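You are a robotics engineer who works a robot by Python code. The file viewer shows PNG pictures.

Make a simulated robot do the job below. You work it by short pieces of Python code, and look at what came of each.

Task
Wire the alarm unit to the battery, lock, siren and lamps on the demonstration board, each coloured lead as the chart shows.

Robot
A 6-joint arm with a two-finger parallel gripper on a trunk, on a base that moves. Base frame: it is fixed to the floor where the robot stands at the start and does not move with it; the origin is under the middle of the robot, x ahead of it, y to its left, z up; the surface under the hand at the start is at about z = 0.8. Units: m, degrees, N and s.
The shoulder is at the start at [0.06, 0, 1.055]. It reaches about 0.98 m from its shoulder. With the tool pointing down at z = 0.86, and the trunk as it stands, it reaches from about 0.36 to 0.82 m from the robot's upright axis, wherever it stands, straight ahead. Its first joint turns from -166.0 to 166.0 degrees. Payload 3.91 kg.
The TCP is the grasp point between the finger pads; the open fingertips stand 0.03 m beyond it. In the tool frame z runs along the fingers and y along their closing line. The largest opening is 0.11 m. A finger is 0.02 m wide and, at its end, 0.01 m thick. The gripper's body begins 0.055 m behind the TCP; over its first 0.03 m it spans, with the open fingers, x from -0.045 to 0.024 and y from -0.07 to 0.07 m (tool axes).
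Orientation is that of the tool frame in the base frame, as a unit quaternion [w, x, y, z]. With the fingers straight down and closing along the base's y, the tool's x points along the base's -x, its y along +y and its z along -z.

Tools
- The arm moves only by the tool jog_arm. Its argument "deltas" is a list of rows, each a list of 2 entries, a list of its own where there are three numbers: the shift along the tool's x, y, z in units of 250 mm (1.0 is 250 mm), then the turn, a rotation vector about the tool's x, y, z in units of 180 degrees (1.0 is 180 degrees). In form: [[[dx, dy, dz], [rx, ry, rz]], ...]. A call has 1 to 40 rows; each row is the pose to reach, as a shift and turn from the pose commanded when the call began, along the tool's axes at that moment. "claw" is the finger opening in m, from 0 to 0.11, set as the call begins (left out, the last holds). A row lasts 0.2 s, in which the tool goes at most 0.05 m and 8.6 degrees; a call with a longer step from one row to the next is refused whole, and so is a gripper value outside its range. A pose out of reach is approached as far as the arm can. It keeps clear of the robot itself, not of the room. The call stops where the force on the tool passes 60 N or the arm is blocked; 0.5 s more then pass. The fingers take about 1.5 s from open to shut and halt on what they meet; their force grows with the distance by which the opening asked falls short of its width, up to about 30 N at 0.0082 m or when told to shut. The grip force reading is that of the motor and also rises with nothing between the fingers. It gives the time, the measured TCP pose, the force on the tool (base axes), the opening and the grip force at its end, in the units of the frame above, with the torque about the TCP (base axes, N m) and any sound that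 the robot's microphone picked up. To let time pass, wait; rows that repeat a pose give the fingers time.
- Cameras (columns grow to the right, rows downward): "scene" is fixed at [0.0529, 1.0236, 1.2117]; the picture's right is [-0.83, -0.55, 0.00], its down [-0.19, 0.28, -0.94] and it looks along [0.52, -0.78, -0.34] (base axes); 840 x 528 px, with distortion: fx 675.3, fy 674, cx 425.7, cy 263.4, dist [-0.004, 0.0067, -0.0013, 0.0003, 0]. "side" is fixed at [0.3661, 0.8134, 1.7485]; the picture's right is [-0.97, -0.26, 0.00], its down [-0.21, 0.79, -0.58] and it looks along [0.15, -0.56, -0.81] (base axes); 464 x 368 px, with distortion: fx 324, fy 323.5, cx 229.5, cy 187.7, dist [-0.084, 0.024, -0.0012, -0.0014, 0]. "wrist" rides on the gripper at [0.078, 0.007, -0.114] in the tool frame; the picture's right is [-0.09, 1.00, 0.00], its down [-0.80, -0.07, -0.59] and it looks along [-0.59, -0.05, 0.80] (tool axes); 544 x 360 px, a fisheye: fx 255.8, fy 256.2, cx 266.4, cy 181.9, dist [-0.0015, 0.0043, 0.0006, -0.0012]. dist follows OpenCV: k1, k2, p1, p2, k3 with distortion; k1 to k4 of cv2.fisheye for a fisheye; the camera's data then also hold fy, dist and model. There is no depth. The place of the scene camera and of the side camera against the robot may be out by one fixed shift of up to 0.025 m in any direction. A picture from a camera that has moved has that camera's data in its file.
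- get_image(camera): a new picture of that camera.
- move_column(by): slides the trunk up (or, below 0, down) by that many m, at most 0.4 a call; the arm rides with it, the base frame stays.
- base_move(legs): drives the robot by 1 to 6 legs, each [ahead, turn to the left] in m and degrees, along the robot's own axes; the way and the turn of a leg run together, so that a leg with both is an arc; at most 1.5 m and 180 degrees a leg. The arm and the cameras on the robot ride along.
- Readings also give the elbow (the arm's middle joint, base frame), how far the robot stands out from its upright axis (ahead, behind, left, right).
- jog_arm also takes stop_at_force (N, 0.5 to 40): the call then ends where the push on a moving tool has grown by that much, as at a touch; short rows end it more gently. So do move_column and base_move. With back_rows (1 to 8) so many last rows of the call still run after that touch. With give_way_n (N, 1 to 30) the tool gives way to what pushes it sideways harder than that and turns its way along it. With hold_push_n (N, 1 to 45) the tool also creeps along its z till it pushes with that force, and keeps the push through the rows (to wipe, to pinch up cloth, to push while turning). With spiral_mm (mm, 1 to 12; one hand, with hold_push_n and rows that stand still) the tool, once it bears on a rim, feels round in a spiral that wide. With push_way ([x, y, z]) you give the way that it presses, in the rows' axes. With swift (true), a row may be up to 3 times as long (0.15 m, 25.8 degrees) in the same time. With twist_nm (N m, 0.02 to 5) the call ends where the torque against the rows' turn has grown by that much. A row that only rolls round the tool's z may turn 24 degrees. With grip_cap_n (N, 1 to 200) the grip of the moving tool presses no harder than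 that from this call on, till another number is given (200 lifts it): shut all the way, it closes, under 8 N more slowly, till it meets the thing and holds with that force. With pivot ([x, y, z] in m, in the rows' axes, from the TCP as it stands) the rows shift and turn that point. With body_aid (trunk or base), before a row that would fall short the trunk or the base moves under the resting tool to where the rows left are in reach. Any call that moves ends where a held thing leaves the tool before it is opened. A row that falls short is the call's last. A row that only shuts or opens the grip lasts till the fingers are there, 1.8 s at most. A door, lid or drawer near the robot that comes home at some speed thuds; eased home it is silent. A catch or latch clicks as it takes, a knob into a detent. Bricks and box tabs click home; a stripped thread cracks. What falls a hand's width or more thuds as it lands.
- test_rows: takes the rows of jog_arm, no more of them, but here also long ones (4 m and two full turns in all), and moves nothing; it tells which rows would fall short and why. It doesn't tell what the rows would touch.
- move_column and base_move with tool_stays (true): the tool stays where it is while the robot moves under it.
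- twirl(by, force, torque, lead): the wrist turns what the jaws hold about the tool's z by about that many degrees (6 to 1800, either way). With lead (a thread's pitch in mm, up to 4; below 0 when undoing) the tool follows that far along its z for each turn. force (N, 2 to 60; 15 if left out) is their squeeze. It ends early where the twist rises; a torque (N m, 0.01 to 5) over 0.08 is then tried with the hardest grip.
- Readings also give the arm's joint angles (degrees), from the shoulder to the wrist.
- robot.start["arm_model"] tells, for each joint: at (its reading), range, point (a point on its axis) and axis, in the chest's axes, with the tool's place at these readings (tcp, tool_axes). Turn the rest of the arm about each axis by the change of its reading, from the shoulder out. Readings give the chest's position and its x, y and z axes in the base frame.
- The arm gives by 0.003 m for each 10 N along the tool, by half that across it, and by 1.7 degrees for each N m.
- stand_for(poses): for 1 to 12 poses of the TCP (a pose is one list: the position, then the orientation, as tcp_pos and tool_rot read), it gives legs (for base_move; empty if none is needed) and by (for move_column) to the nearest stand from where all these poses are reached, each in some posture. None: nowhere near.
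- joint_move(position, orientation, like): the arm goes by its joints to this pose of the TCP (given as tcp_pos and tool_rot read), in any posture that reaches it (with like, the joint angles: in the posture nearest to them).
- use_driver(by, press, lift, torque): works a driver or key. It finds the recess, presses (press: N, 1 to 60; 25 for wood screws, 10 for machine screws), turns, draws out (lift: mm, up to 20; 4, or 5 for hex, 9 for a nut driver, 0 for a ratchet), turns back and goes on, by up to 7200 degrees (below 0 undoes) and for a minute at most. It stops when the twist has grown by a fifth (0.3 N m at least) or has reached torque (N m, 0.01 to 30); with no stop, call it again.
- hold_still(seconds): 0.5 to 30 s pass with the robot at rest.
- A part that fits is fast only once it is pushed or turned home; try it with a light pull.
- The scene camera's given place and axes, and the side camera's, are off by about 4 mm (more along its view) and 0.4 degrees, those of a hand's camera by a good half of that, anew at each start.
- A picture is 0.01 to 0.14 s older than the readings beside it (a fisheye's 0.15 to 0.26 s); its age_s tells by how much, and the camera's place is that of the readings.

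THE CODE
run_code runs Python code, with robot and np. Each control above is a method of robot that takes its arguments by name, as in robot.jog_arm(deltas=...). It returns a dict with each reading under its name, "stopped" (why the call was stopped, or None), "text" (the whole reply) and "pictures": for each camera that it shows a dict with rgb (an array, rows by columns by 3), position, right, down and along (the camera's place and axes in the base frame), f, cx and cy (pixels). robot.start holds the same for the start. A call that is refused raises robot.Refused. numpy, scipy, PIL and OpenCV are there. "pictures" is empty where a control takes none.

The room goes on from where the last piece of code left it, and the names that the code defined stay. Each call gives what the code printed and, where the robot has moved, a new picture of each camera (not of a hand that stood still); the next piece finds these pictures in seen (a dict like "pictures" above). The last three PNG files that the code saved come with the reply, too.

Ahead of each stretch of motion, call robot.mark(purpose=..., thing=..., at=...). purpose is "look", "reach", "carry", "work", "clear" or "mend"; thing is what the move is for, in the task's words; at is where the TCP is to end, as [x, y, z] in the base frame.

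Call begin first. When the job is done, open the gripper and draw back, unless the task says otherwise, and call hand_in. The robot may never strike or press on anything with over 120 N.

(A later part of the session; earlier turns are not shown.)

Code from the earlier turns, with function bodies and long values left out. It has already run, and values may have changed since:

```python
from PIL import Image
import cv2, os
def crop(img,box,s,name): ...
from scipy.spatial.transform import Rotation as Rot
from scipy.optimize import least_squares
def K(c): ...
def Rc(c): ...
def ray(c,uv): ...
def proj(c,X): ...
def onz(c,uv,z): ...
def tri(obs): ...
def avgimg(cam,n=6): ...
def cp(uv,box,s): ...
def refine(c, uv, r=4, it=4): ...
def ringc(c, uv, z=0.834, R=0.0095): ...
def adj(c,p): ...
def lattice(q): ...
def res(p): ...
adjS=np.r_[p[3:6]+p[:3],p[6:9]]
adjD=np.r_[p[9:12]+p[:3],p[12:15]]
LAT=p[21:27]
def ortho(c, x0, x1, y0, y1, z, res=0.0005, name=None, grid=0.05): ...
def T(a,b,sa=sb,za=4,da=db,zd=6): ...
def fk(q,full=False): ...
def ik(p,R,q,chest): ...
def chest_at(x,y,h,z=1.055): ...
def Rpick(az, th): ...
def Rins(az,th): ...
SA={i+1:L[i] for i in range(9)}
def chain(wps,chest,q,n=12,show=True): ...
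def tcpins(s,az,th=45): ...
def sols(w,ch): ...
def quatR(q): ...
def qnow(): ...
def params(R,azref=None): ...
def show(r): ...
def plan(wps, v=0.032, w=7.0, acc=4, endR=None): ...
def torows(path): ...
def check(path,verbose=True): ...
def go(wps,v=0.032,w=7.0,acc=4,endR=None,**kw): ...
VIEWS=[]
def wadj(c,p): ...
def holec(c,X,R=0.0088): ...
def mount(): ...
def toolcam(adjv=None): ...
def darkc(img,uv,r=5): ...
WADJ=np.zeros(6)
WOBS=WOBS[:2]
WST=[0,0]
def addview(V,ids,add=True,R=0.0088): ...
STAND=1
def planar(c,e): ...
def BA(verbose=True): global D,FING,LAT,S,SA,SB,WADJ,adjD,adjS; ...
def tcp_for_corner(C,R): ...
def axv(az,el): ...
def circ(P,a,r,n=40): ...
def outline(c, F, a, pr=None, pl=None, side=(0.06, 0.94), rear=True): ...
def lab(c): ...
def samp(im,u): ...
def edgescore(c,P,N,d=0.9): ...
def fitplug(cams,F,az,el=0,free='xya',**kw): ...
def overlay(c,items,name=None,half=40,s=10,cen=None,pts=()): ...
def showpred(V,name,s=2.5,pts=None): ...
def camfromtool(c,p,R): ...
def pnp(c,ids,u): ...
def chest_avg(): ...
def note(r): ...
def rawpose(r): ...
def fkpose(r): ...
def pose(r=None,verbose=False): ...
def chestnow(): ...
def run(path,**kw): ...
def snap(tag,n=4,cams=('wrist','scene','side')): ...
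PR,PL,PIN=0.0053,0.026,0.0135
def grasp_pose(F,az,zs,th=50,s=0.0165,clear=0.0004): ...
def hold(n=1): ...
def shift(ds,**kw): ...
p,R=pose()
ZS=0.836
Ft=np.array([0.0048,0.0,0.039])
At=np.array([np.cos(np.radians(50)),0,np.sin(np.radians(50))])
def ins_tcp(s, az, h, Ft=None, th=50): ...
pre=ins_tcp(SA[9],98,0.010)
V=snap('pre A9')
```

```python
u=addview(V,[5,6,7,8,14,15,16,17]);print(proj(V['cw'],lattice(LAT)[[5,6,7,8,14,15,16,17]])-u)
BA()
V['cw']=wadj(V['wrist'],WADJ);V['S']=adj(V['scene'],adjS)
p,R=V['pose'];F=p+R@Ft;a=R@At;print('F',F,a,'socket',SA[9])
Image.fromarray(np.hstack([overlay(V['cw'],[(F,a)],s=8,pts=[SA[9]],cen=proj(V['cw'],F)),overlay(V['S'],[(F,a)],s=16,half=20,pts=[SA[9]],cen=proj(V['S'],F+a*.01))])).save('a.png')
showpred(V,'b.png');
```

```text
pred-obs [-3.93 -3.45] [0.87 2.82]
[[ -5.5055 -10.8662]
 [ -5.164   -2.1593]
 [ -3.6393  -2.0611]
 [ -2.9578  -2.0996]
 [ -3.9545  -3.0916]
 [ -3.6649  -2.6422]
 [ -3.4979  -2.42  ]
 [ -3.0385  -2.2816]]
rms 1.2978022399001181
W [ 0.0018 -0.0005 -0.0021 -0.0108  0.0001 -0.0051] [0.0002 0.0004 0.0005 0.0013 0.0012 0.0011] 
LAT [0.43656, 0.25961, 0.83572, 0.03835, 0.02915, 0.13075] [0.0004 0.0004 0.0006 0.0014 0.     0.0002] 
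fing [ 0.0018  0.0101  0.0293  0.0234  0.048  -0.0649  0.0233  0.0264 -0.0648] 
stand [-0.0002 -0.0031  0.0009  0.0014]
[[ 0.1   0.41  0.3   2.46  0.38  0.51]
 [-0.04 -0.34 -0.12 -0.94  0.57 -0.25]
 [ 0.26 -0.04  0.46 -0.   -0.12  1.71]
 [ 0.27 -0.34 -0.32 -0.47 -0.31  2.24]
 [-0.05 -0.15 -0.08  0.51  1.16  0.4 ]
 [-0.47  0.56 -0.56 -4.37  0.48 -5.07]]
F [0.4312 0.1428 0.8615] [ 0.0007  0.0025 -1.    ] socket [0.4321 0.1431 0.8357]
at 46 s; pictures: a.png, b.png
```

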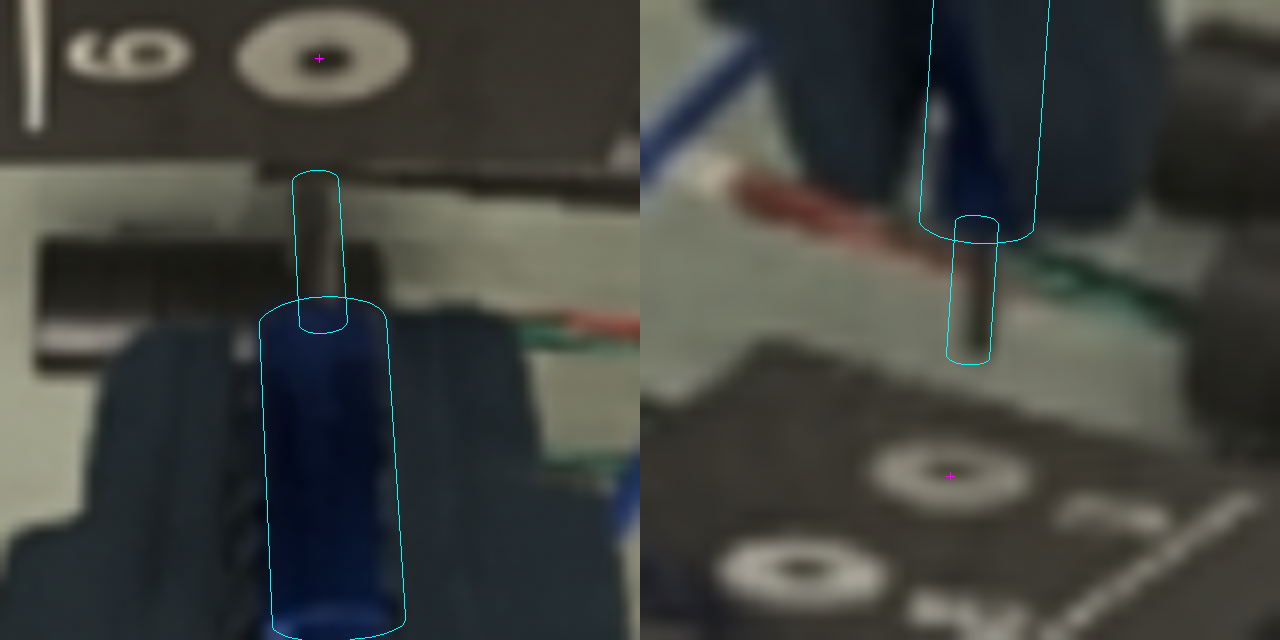

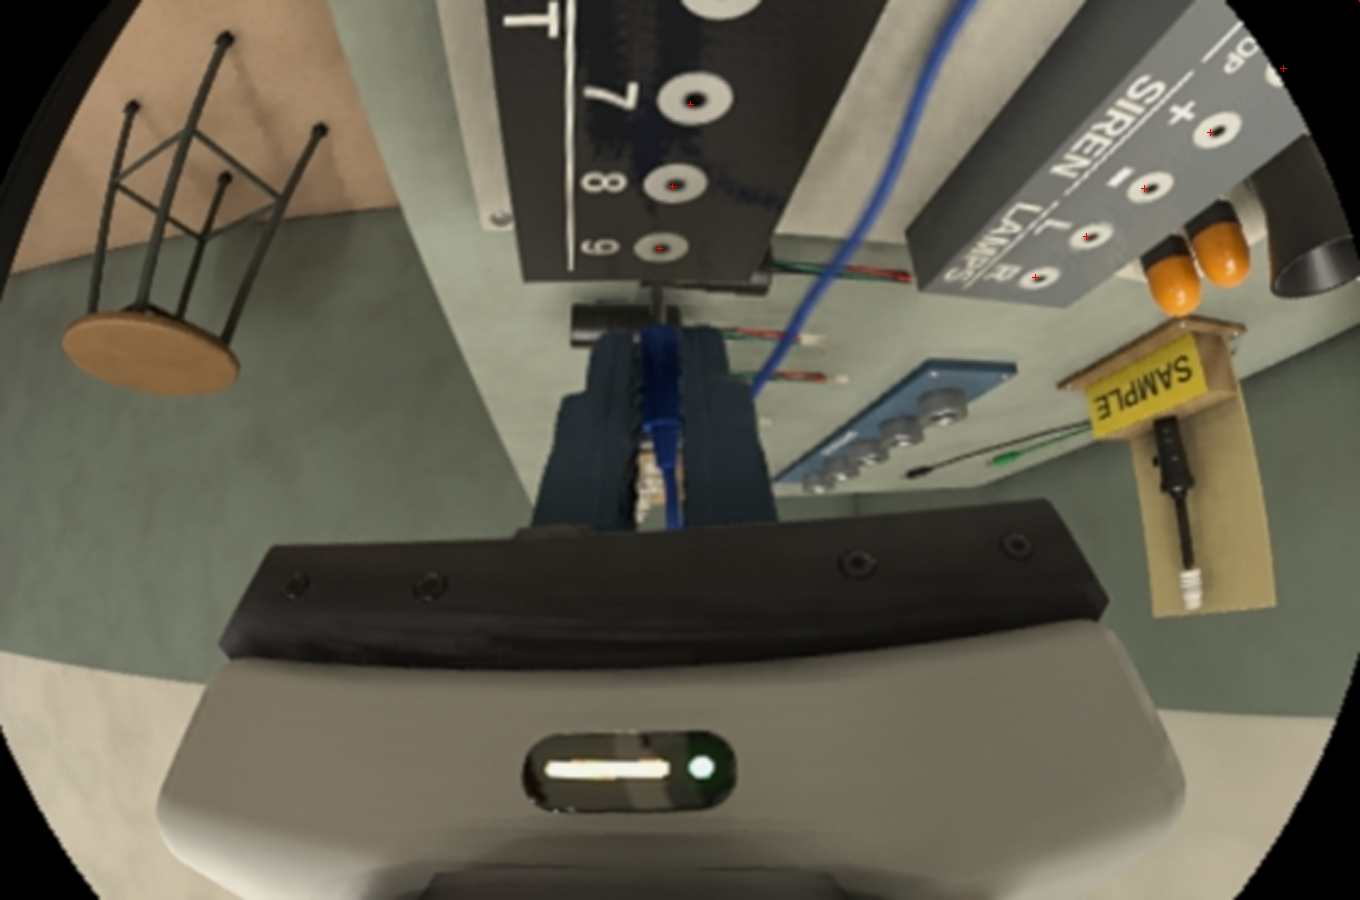

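```python
WOBS.pop();WST.pop();BA(False)
_t=np.arange(-0.0135,0.01351,0.00025);_xx,_yy=np.meshgrid(_t,_t)
_k=np.arange(-0.009,0.00901,0.00025);_kx,_ky=np.meshgrid(_k,_k);_kr=np.hypot(_kx,_ky)
TPL=cv2.GaussianBlur(((_kr<0.0068)&(_kr>0.0021)).astype(np.float32),(0,0),2.0);MSK=(_kr<0.009).astype(np.float32)
def findring(c,X):
    g=c['rgb'].astype(np.float32).mean(2);X=np.array(X,float);sc=0
    for it in range(2):
        u=proj(c,np.c_[X[0]+_xx.ravel(),X[1]+_yy.ravel(),np.full(_xx.size,X[2])]).astype(np.float32)
        uc=proj(c,circ(X,np.array([0,0,1.]),0.0075,12))
        if uc.min()<1 or uc[:,0].max()>g.shape[1]-2 or uc[:,1].max()>g.shape[0]-2: return None,0
        v=cv2.remap(g,u[:,0].reshape(_xx.shape),u[:,1].reshape(_xx.shape),cv2.INTER_CUBIC)
        m=np.nan_to_num(cv2.matchTemplate(v,TPL,cv2.TM_CCOEFF_NORMED,mask=MSK),nan=0,posinf=0,neginf=0)
        i,j=np.unravel_index(m.argmax(),m.shape);sc=m[i,j];di=dj=0
        if 0<i<m.shape[0]-1 and 0<j<m.shape[1]-1:
            di=.5*(m[i-1,j]-m[i+1,j])/(m[i-1,j]-2*sc+m[i+1,j]);dj=.5*(m[i,j-1]-m[i,j+1])/(m[i,j-1]-2*sc+m[i,j+1])
        h=(m.shape[0]-1)/2;X=X+np.array([j+dj-h,i+di-h,0])*0.00025
    return proj(c,X),sc
def rings(c,thr=0.88):
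    out=[(i,)+findring(c,X) for i,X in enumerate(lattice(LAT))]
    ids=[i for i,u,s in out if s>thr];return ids,np.array([u for i,u,s in out if s>thr]),[(i,round(float(s),2)) for i,u,s in out if s>0.6]
def addview(V,add=True):
    ids,u,sc=rings(wadj(V['wrist'],WADJ));print('rings',sc)
    if add and len(ids)>=3: WOBS.append((V['wrist'],ids,u));WST.append(STAND)
    return ids,u
for v in VIEWS:
    if v['tag'] in('at blue1','grip blue1','blue hang'): addview(v)
ids,u=addview(V);BA()
def local(V,near=None,ids=None,u=None):
    # tool pose relative to the board, from the rings in this wrist picture (weak prior on the readings)
    if ids is None: ids,u,_=rings(wadj(V['wrist'],WADJ))
    L=lattice(LAT)[ids];p,R=V['pose']
    def cam(e): return wadj(camfromtool(V['wrist'],p+e[:3],Rot.from_rotvec(e[3:]).as_matrix()@R),WADJ)
    o=least_squares(lambda e:np.r_[(proj(cam(e),L)-u).ravel()/.3,e[:3]/.0012,e[3:]/.003],np.zeros(6),x_scale=.01,loss='soft_l1')
    e=o.x;print('local corr mm',np.round(e[:3]*1000,2),'deg',np.round(np.degrees(e[3:]),2),'n',len(ids),'res',np.abs(proj(cam(e),L)-u).max().round(2))
    return p+e[:3],Rot.from_rotvec(e[3:]).as_matrix()@R,cam(e)
pl,Rl,cl=local(V)
V['S']=adj(V['scene'],adjS)
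F=pl+Rl@Ft;a=Rl@At;print('tip',F+a*PIN,a,'socket',SA[9])
Image.fromarray(np.hstack([overlay(cl,[(F,a)],s=8,pts=[SA[9]],cen=proj(cl,F)),overlay(V['S'],[(F,a)],s=16,half=20,pts=[SA[9]],cen=proj(V['S'],F+a*.01))])).save('a.png')
```

```text
rings [(0, 0.8), (1, 0.8), (2, 0.83)]
rings [(0, 0.82), (1, 0.82), (2, 0.84)]
rings [(0, 0.91), (1, 0.93), (2, 0.92), (3, 0.92), (4, 0.92), (5, 0.92), (6, 0.93), (7, 0.92), (8, 0.91), (9, 0.77), (10, 0.79), (11, 0.8), (12, 0.75), (13, 0.79), (14, 0.88), (16, 0.82), (17, 0.84)]
rings [(6, 0.79), (7, 0.79), (8, 0.8), (14, 0.66), (15, 0.66), (16, 0.67), (17, 0.68)]
rms 0.3936719646189241
W [ 0.0014  0.0003 -0.0006 -0.0032  0.0025 -0.0025] [0.0002 0.0005 0.0006 0.0014 0.0011 0.0012] 
LAT [0.43529, 0.2604, 0.83436, 0.04279, 0.02918, 0.13059] [0.0005 0.0005 0.0008 0.0015 0.0001 0.0002] 
fing [ 0.0016  0.0099  0.03    0.0238  0.0466 -0.065   0.024   0.0256 -0.0652] 
stand [-0.001  -0.0033  0.0005 -0.0015]
[[ 0.14  0.36  0.09  1.08 -0.63  0.97]
 [ 0.16 -0.27  0.07 -1.03 -0.36 -0.04]
 [-0.04 -0.11  0.27 -0.46  0.22 -0.02]
 [-0.03 -0.41 -0.51 -0.93 -0.    0.51]
 [ 0.2   0.31  0.14 -0.45 -1.5  -0.65]
 [-0.12  0.24 -0.16  1.48  0.4   0.62]]
Traceback (most recent call last):
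  File "code28", line 37, in <module>
    pl,Rl,cl=local(V)
             ~~~~~^^^
  File "code28", line 34, in local
    o=least_squares(lambda e:np.r_[(proj(cam(e),L)-u).ravel()/.3,e[:3]/.0012,e[3:]/.003],np.zeros(6),x_scale=.01,loss='soft_l1')
  File "code28", line 34, in <lambda>
    o=least_squares(lambda e:np.r_[(proj(cam(e),L)-u).ravel()/.3,e[:3]/.0012,e[3:]/.003],np.zeros(6),x_scale=.01,loss='soft_l1')
                                    ~~~~~~~~~~~~~~^~
ValueError: operands could not be broadcast together with shapes (0,2) (0,)
at 46 s; pictures: none, as the robot has not moved
```

```python
cw=wadj(V['wrist'],WADJ);X=onz(cw,holec(cw,lattice(LAT)[6],0.0105),LAT[2]);g=cw['rgb'].astype(np.float32).mean(2)
rs=np.arange(0,0.011,0.0005);print([(round(r_*1000,1),int(samp(g,proj(cw,circ(X,np.array([0,0,1.]),r_))).mean())) for r_ in rs])
_k=np.arange(-0.01,0.01001,0.00025);_kx,_ky=np.meshgrid(_k,_k);_kr=np.hypot(_kx,_ky)
_t=np.arange(-0.015,0.01501,0.00025);_xx,_yy=np.meshgrid(_t,_t)
for ro in (0.0075,0.008,0.0083):
    TPL=cv2.GaussianBlur(((_kr<ro)&(_kr>0.0023)).astype(np.float32),(0,0),2.0);MSK=(_kr<0.01).astype(np.float32)
    print(ro,rings(cw)[2])
```

```text
[(np.float64(0.0), 11), (np.float64(0.5), 11), (np.float64(1.0), 14), (np.float64(1.5), 30), (np.float64(2.0), 67), (np.float64(2.5), 112), (np.float64(3.0), 147), (np.float64(3.5), 167), (np.float64(4.0), 175), (np.float64(4.5), 176), (np.float64(5.0), 176), (np.float64(5.5), 176), (np.float64(6.0), 177), (np.float64(6.5), 176), (np.float64(7.0), 164), (np.float64(7.5), 128), (np.float64(8.0), 78), (np.float64(8.5), 45), (np.float64(9.0), 35), (np.float64(9.5), 34), (np.float64(10.0), 35), (np.float64(10.5), 36)]
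0.0075 [(6, 0.97), (7, 0.97), (8, 0.96), (14, 0.88), (15, 0.87), (16, 0.87), (17, 0.88)]
0.008 [(6, 0.98), (7, 0.98), (8, 0.96), (14, 0.9), (15, 0.9), (16, 0.89), (17, 0.9)]
0.0083 [(6, 0.95), (7, 0.95), (8, 0.93), (14, 0.89), (15, 0.89), (16, 0.88), (17, 0.9)]
at 46 s; pictures: none, as the robot has not moved
```

```python
TPL=cv2.GaussianBlur(((_kr<0.0078)&(_kr>0.0022)).astype(np.float32),(0,0),2.5)
def rings(c,thr=0.85):
    out=[(i,)+findring(c,X) for i,X in enumerate(lattice(LAT))]
    ids=[i for i,u,s in out if s>thr];return ids,np.array([u for i,u,s in out if s>thr]),[(i,round(float(s),2)) for i,u,s in out if s>0.6]
WOBS.pop();WST.pop()
for v in VIEWS:
    if v['tag'] in('at blue1','grip blue1','blue hang'): addview(v)
ids,u=addview(V);BA()
pl,Rl,cl=local(V)
V['S']=adj(V['scene'],adjS)
F=pl+Rl@Ft;a=Rl@At;print('tip',F+a*PIN,a,'socket',SA[9])
Image.fromarray(np.hstack([overlay(cl,[(F,a)],s=8,pts=[SA[9]],cen=proj(cl,F)),overlay(V['S'],[(F,a)],s=16,half=20,pts=[SA[9]],cen=proj(V['S'],F+a*.01))])).save('a.png')
```

```text
rings [(0, 0.99), (1, 0.97), (2, 0.97)]
rings [(0, 0.99), (1, 0.98), (2, 0.97)]
rings [(0, 0.97), (1, 0.97), (2, 0.97), (3, 0.96), (4, 0.96), (5, 0.96), (6, 0.95), (7, 0.93), (8, 0.9), (9, 0.92), (10, 0.94), (11, 0.94), (12, 0.93), (13, 0.94), (14, 0.96), (16, 0.92), (17, 0.93)]
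rings [(6, 0.98), (7, 0.98), (8, 0.97), (14, 0.89), (15, 0.89), (16, 0.88), (17, 0.89)]
rms 0.4776095863318669
W [ 0.0013  0.0003 -0.0002 -0.0039  0.003  -0.0027] [0.0002 0.0004 0.0004 0.0012 0.001  0.0011] 
LAT [0.4366, 0.2607, 0.83601, 0.04258, 0.02904, 0.12995] [0.0003 0.0004 0.0006 0.0013 0.     0.0002] 
fing [ 0.0015  0.0098  0.0299  0.0239  0.0464 -0.065   0.0241  0.0254 -0.0653] 
stand [ 0.     -0.0022  0.0009 -0.0012]
[[-0.07 -0.68  0.23 -2.15  0.29 -0.33]
 [ 0.3   0.1   0.72  0.02 -0.58 -0.21]
 [ 0.3  -0.2  -0.06 -0.47 -0.78  0.32]
 [ 0.79 -0.39  0.92 -2.73 -1.99  0.6 ]
 [-0.54  0.59 -0.66  1.68  0.39 -0.96]
 [-0.2   0.24 -0.29  0.74  0.13 -0.34]
 [ 0.07  0.05 -0.37  1.35 -0.09  1.46]
 [-0.73 -0.36 -0.71  0.46  1.31 -0.87]]
local corr mm [-0.91 -0.52 -0.94] deg [0.01 0.02 0.01] n 7 res 0.14
tip [0.4302 0.1423 0.8471] [ 0.0003  0.0027 -1.    ] socket [0.4317 0.1447 0.836 ]
at 46 s; pictures: a.png
```

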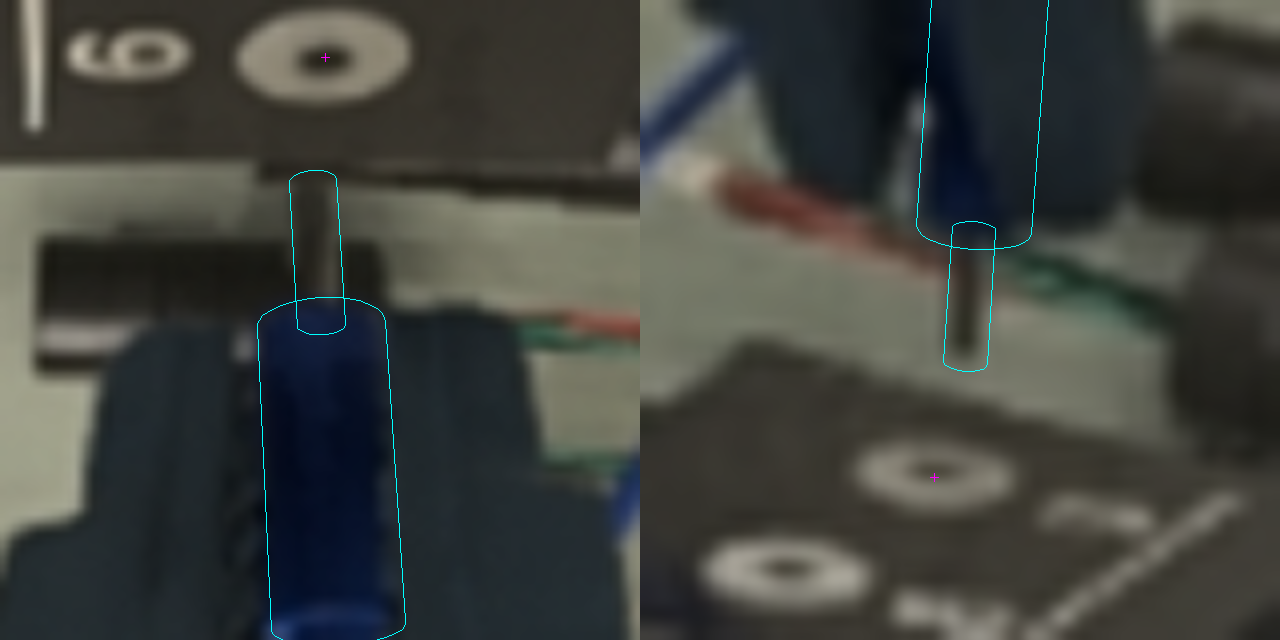

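```python
ZS=LAT[2]
d=SA[9]-(F+a*PIN);print(d);h0=-d[2];z0=pose()[0][2]
robot.mark(purpose='work',thing='blue lead',at=(pose()[0]+[d[0],d[1],-h0-PIN]).tolist())
ds=[[d[0]*.6,d[1]*.6,-0.002],[d[0],d[1],-0.005]]+[[d[0],d[1],-z] for z in np.arange(0.008,h0+PIN+0.001,0.003)]
r=shift(ds,stop_at_force=5)
V=snap('in A9')
print('tip depth',z0-V['pose'][0][2]-h0)
pl,Rl,cl=local(V)
F=pl+Rl@Ft;a=Rl@At;print('tip',F+a*PIN,a,'socket',SA[9])
Image.fromarray(np.hstack([overlay(cl,[(F,a)],s=8,pts=[SA[9]],cen=proj(cl,F)),overlay(V['S'],[(F,a)],s=16,half=20,pts=[SA[9]],cen=proj(V['S'],F+a*.01))])).save('a.png')
```

```text
[ 0.0014  0.0023 -0.0111]
t 48.4 stop stopped in row 8: the force on the tool changed by as much as was asked; the commanded pose now lies on the row's line, as far along as the tool got tcp [0.4281 0.1662 0.8745] az,th [ 98.4 -40.2] F [0.5, -2.2, -3.7] M [-0.02, -0.03, 0.03] open 0.0093 30.1 q [116.3  30.7 135.1 -97.3  36.3 158.2]
   > joints allow a turn about the tool's z of: [10.0, -330.0]
   > stopped in row 8: the force on the tool changed by as much as was asked; the commanded pose now lies on the row's line, as far along as the tool got
pose spread mm [[-0.6, 0.8, -0.1], [0.3, 0.6, -0.4], [0.3, -1.4, 0.5]]
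tip depth 0.008956371519629469
local corr mm [ 0.61 -1.42 -0.89] deg [-0.01  0.04 -0.01] n 7 res 0.22
tip [0.432  0.1435 0.8272] [ 0.0031 -0.0038 -1.    ] socket [0.4317 0.1447 0.836 ]
at 48 s; pictures: scene, wrist, side, a.png
```

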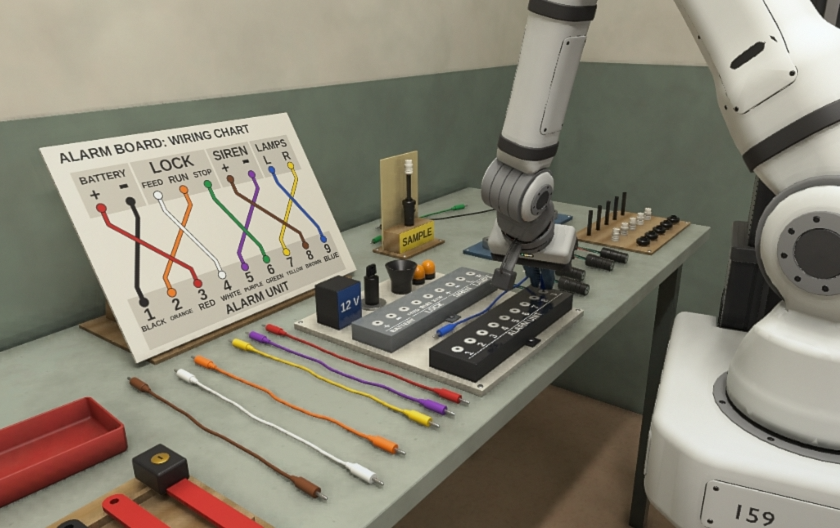

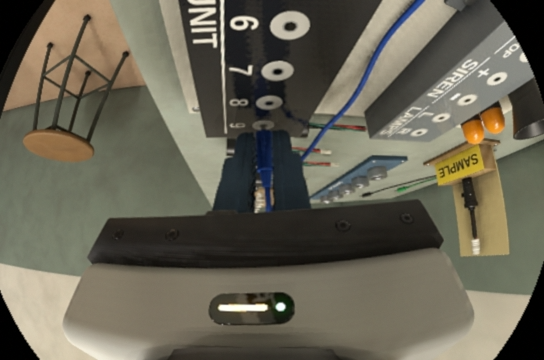

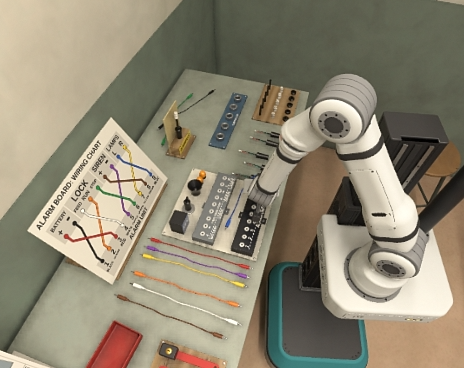

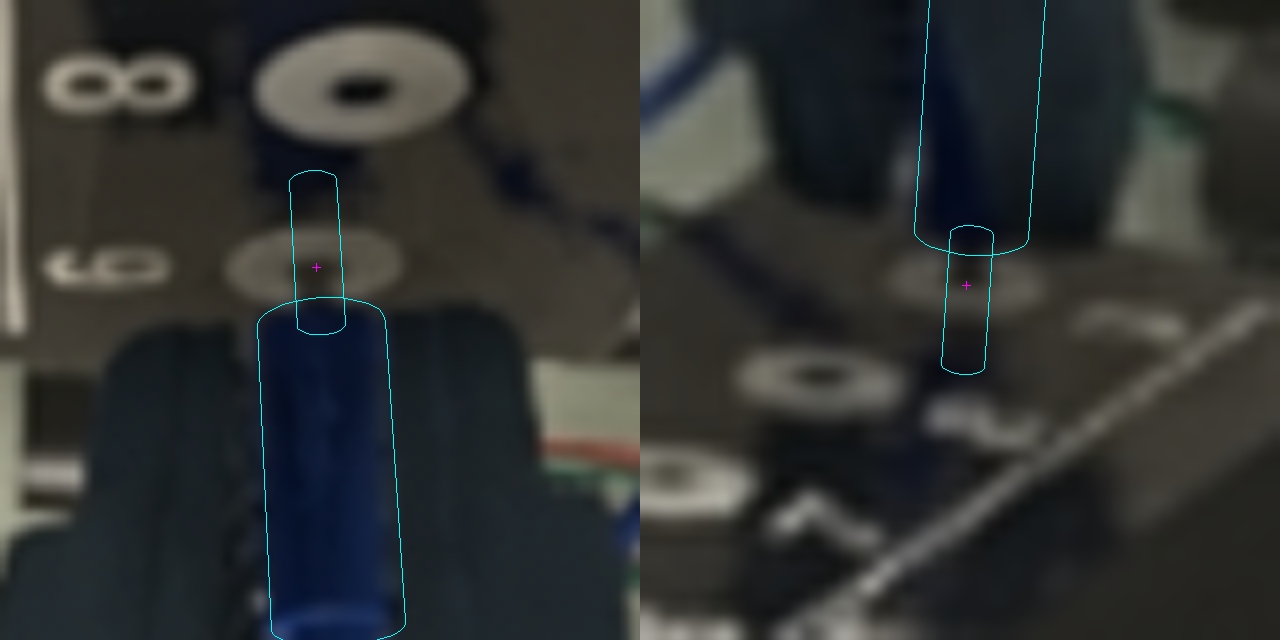

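```python
r=shift([[0,0,-z] for z in (0.002,0.004,0.0055,0.007,0.008,0.009,0.009,0.009)],stop_at_force=24)
V=snap('home A9')
pl,Rl,cl=local(V)
F=pl+Rl@Ft;a=Rl@At;print('face',F,a,'socket',SA[9])
def gam(c,g=0.55):
    c=dict(c);c['rgb']=(255*(c['rgb']/255.)**g).astype(np.uint8);return c
Image.fromarray(np.hstack([overlay(gam(cl),[(F,a)],s=8,pts=[SA[9]],cen=proj(cl,F)),overlay(gam(V['S']),[(F,a)],s=16,half=20,pts=[SA[9]],cen=proj(V['S'],F+a*.01))])).save('a.png')
```

```text
t 50.1 stop None tcp [0.4276 0.1661 0.8695] az,th [ 98.4 -40.6] F [2.5, -1.4, 8.4] M [-0.2, -0.13, 0.04] open 0.0093 30.2 q [116.2  31.6 135.1 -98.7  36.7 160. ]
   > mean force: [1.92, -0.12, 8.15]
   > joints allow a turn about the tool's z of: [10.0, -330.0]
   > heard: snap
pose spread mm [[-0.6, 0.6, -0.3], [0.8, 0.6, -0.4], [-0.2, -1.2, 0.7]]
local corr mm [ 0.9  -1.08 -0.38] deg [-0.01  0.03  0.03] n 7 res 0.45
face [0.4319 0.1436 0.8364] [ 0.0059 -0.009  -0.9999] socket [0.4317 0.1447 0.836 ]
at 50 s; pictures: scene, wrist, side, a.png
```

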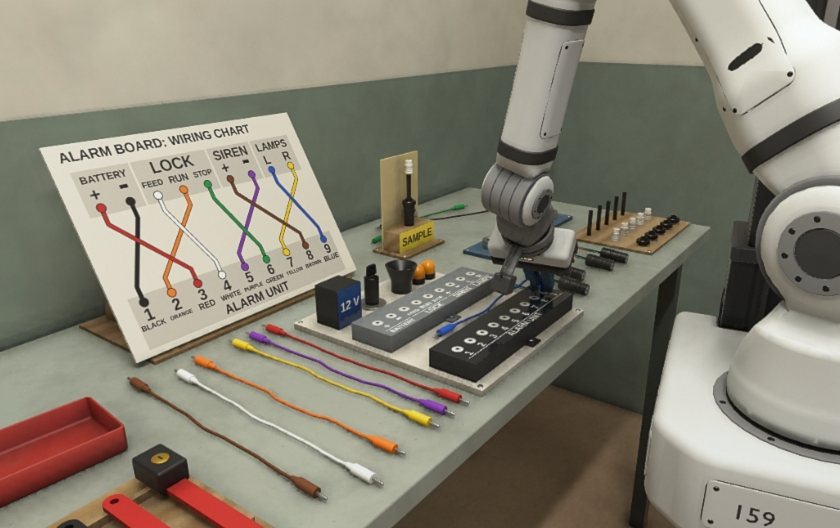

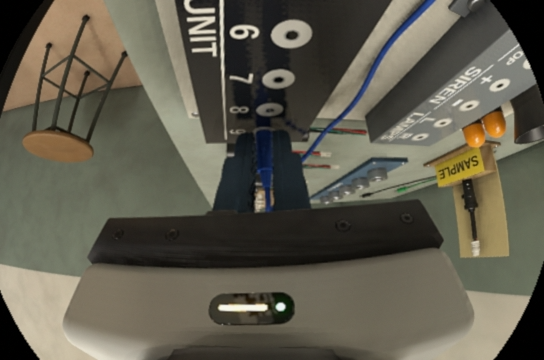

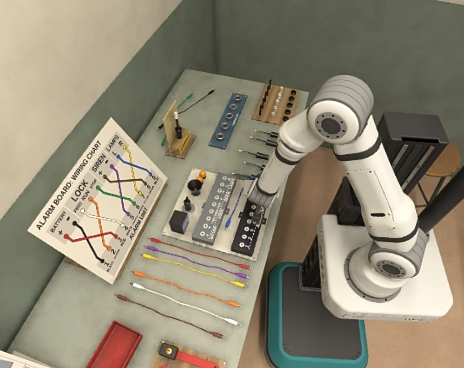

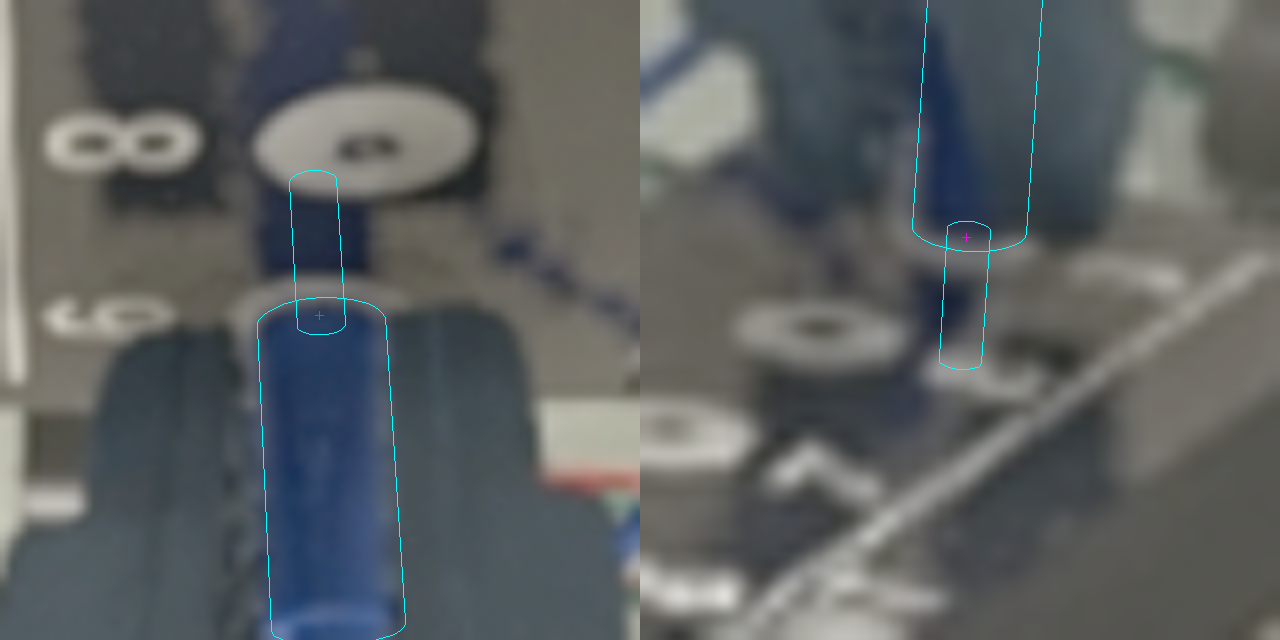

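```python
zh=V['pose'][0][2]
r=shift([[0,0,0.002],[0,0,0.0036],[0,0,0.0036],[0,0,0.0036],[0,0,0.0036]])
V=snap('pull A9',cams=('wrist',))
pl,Rl,cl=local(V);F=pl+Rl@Ft;print('face',F,'socket',SA[9])
```

```text
t 51.2 stop None tcp [0.4284 0.1661 0.8699] az,th [ 98.4 -40.1] F [0.0, 0.6, 0.4] M [0.01, -0.08, 0.02] open 0.0093 29.9 q [116.4  31.4 134.8 -97.7  36.2 158.7]
   > mean force: [0.26, -0.31, 0.17]
   > joints allow a turn about the tool's z of: [10.0, -330.0]
pose spread mm [[-1.2, 0.3, -0.6], [0.9, 0.1, 0.0], [0.3, -0.5, 0.6]]
local corr mm [ 0.45 -1.44 -0.75] deg [-0.    0.05 -0.05] n 7 res 0.34
face [0.432  0.1434 0.8363] socket [0.4317 0.1447 0.836 ]
at 51 s; pictures: scene, wrist, side
```

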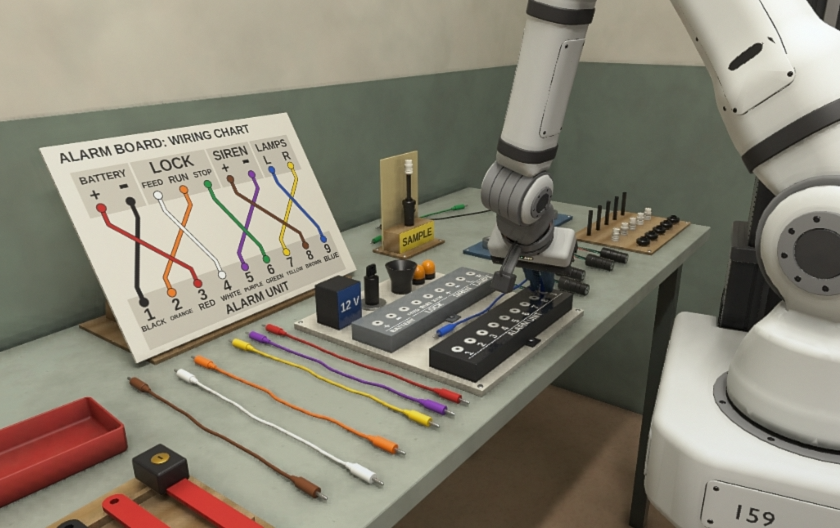

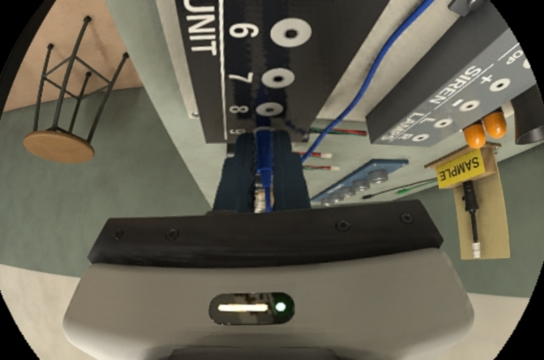

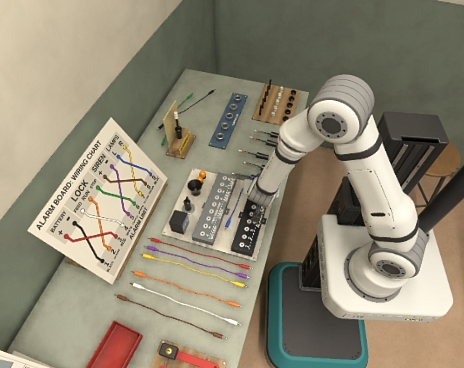

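```python
r=shift([[0,0,0.0015]]*3)
V=snap('pull A9',cams=('wrist',))
pl,Rl,cl=local(V);F=pl+Rl@Ft;print('face',F,'socket',SA[9])
```

```text
t 51.9 stop None tcp [0.4286 0.1659 0.8692] az,th [ 98.4 -39.8] F [-0.3, 0.0, -2.5] M [0.05, 0.02, -0.01] open 0.0093 30.5 q [116.5  31.4 134.8 -97.5  36.  158.4]
   > mean force: [0.01, 0.31, -2.38]
   > joints allow a turn about the tool's z of: [10.0, -330.0]
pose spread mm [[-1.3, 0.3, 0.2], [-0.0, 0.2, 0.2], [1.3, -0.5, -0.4]]
local corr mm [ 0.24 -1.41 -0.01] deg [-0.06  0.05  0.  ] n 7 res 0.4
face [0.432  0.1434 0.8362] socket [0.4317 0.1447 0.836 ]
at 52 s; pictures: scene, wrist, side
```

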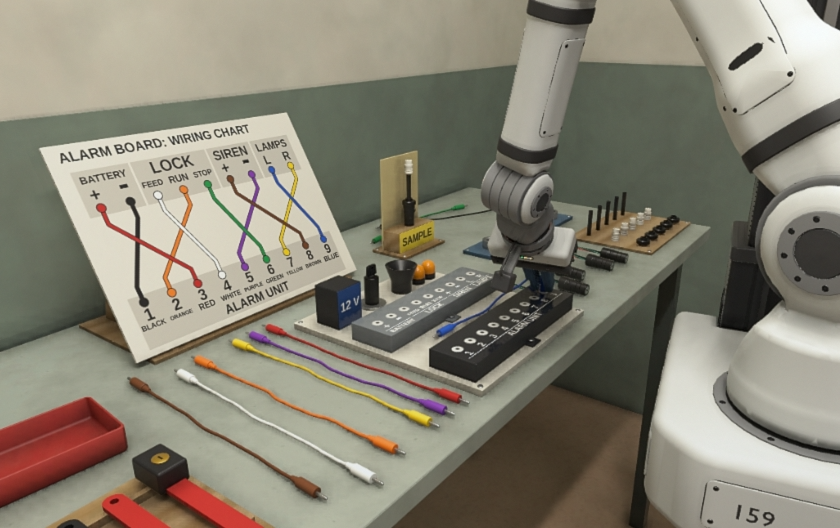

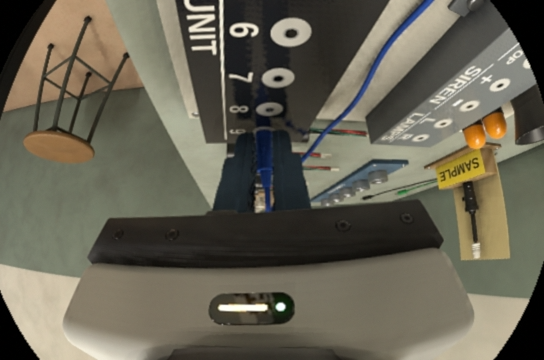

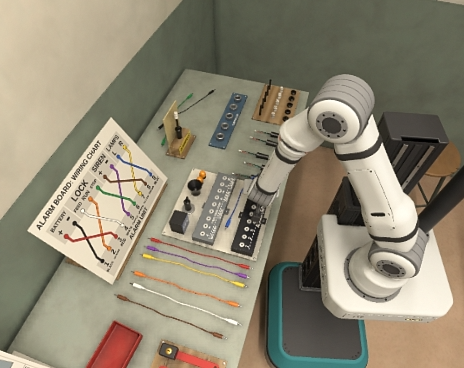

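```python
VS=[v for v in VIEWS if v['tag']=='home A9'][0]
Xc=tri([(VS['S'],cp((527,898),(340,150),5)),(VS['D'],(227,224))]);print(Xc)
Ff,azf,_,_=fitplug([VS['S']],onz(VS['S'],cp((494,917),(340,150),5),0.8155),88);print(Ff,azf)
p,R=pose()
robot.mark(purpose='clear',thing='blue lead',at=(p-R[:,2]*0.05).tolist())
r=shift([[0,0,-0.001]]*2,claw=0.02)
pg,Rg=grasp_pose(Ff,azf,0.81);print(pg)
robot.mark(purpose='reach',thing='blue lead',at=pg.tolist())
r=go([np.r_[p-R[:,2]*0.05,98,-38],[0.465,0.26,0.975,92,-5],np.r_[pg+[0,-0.012,0.085],azf,38],np.r_[pg+[0,-0.012,0.05],azf,50]])
V=snap('pre blue2')
crop(V['scene']['rgb'],(340,150,620,370),5,'a.png')
crop(V['wrist']['rgb'],(0,0,544,360),2.5,'b.png')
```

```text
(array([0.5047, 0.3079, 0.8183]), [array([-1.3,  0.3]), array([ 0.5, -0.2])])
[0.5074 0.3156 0.8155] 84.5309926885306
t 52.8 stop None tcp [0.4286 0.1665 0.8691] az,th [ 98.4 -39.8] F [-0.5, -0.3, 0.3] M [0.02, 0.0, -0.01] open 0.0197 0.2 q [116.4  31.4 134.8 -97.5  36.  158.5]
   > joints allow a turn about the tool's z of: [10.0, -330.0]
[0.5042 0.2827 0.8373]
rows 19 end q [134.  43. 107.  47.  68.  28.] min|J5| 34.0 max dq [ 2.  4.  3. 17.  4. 16.] bad [] err 0.0
t 56.9 stop None tcp [0.5032 0.2691 0.8868] az,th [84.4 49.7] F [-0.2, -0.1, -0.1] M [0.0, 0.02, 0.03] open 0.0197 0.0 q [133.7  42.8 107.6  47.   67.2  28.2]
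   > joints allow a turn about the tool's z of: [140.0, -200.0]
pose spread mm [[-0.4, -0.1, -0.3], [0.5, 0.8, 0.6], [-0.1, -0.6, -0.3]]
at 57 s; pictures: scene, wrist, side, a.png, b.png
```

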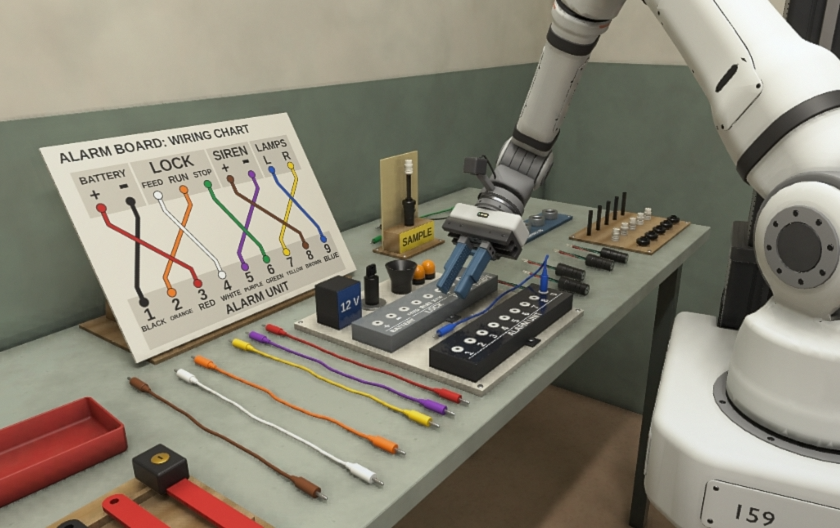

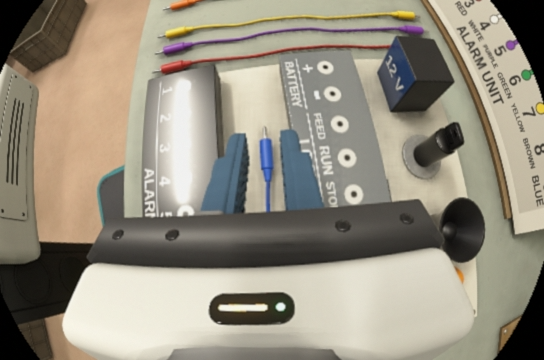

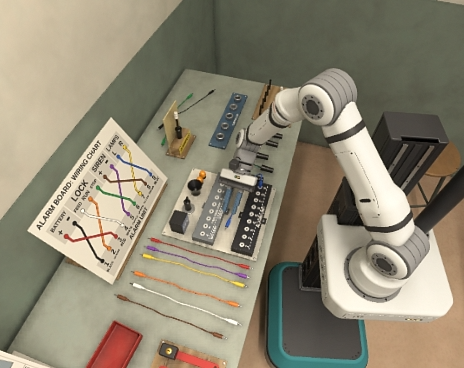

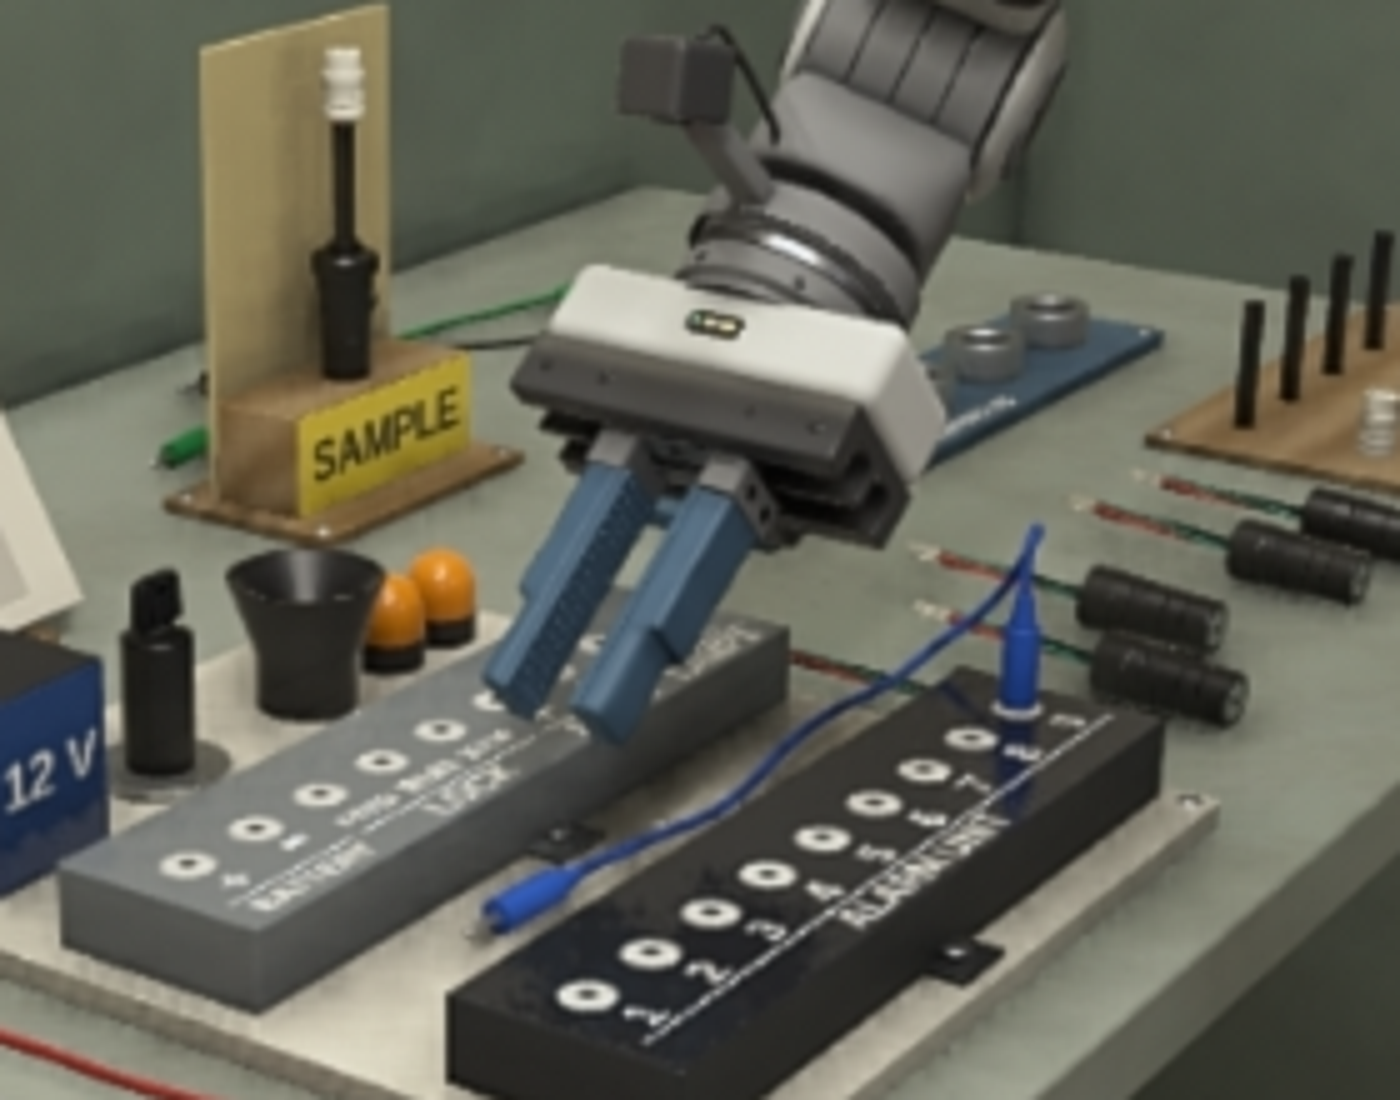

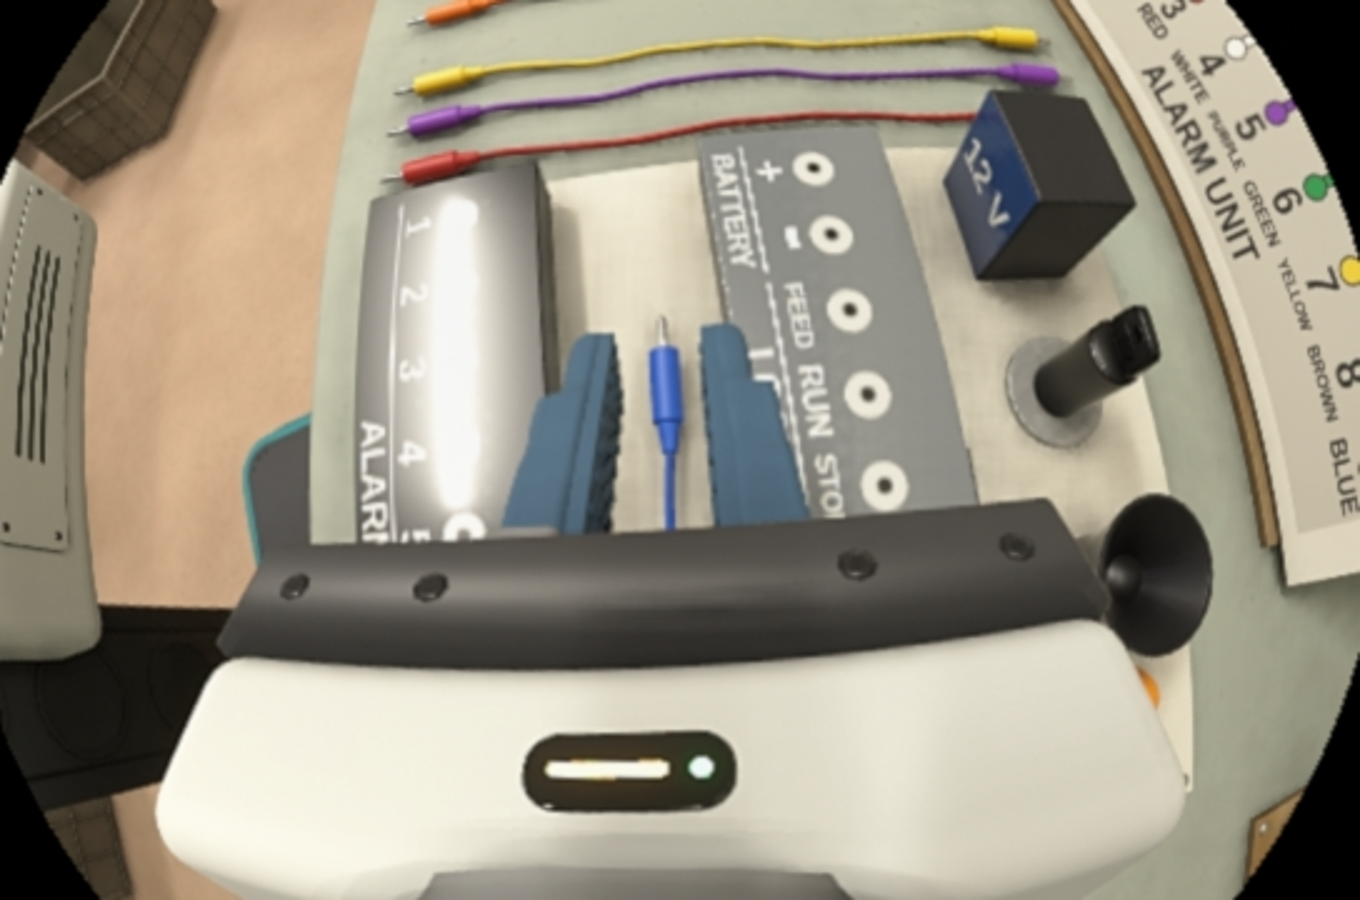

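```python
addview(V);BA(False);print(LAT)
def refresh(V):
    V['cw']=wadj(V['wrist'],WADJ)
    if 'scene' in V: V['S']=adj(V['scene'],adjS)
    if 'side' in V: V['D']=adj(V['side'],adjD)
refresh(V)
pl,Rl,cl=local(V)
print(fitplug([cl],Ff,azf))
F3,az3,el3,_=fitplug([cl,V['S']],Ff,azf,free='xyzae');print(F3,az3,el3)
def two(V,c,F,a,name='a.png',pts=(),g=1.0,sh=20):
    Image.fromarray(np.hstack([overlay(gam(c,g),[(F,a)],s=8,pts=pts),overlay(gam(V['S'],g),[(F,a)],s=320//sh,half=sh,pts=pts)])).save(name)
two(V,cl,F3,axv(az3,el3))
ortho(cl,0.45,0.56,0.27,0.41,0.836,0.00015,'b.png',0.01);
```

```text
rings [(0, 0.61), (9, 0.91), (10, 0.92), (11, 0.92), (12, 0.92), (13, 0.92)]
[0.4363 0.2608 0.8358 0.0423 0.029  0.1299]
local corr mm [ 0.63 -0.34  1.  ] deg [-0.03 -0.03  0.08] n 5 res 0.22
(array([0.5067, 0.3168, 0.8155]), np.float64(85.27874631680689), np.float64(0.0), np.float32(39.329956))
[0.5067 0.3166 0.8156] 85.35134051481441 -0.5939371452574425
at 57 s; pictures: a.png, b.png
```

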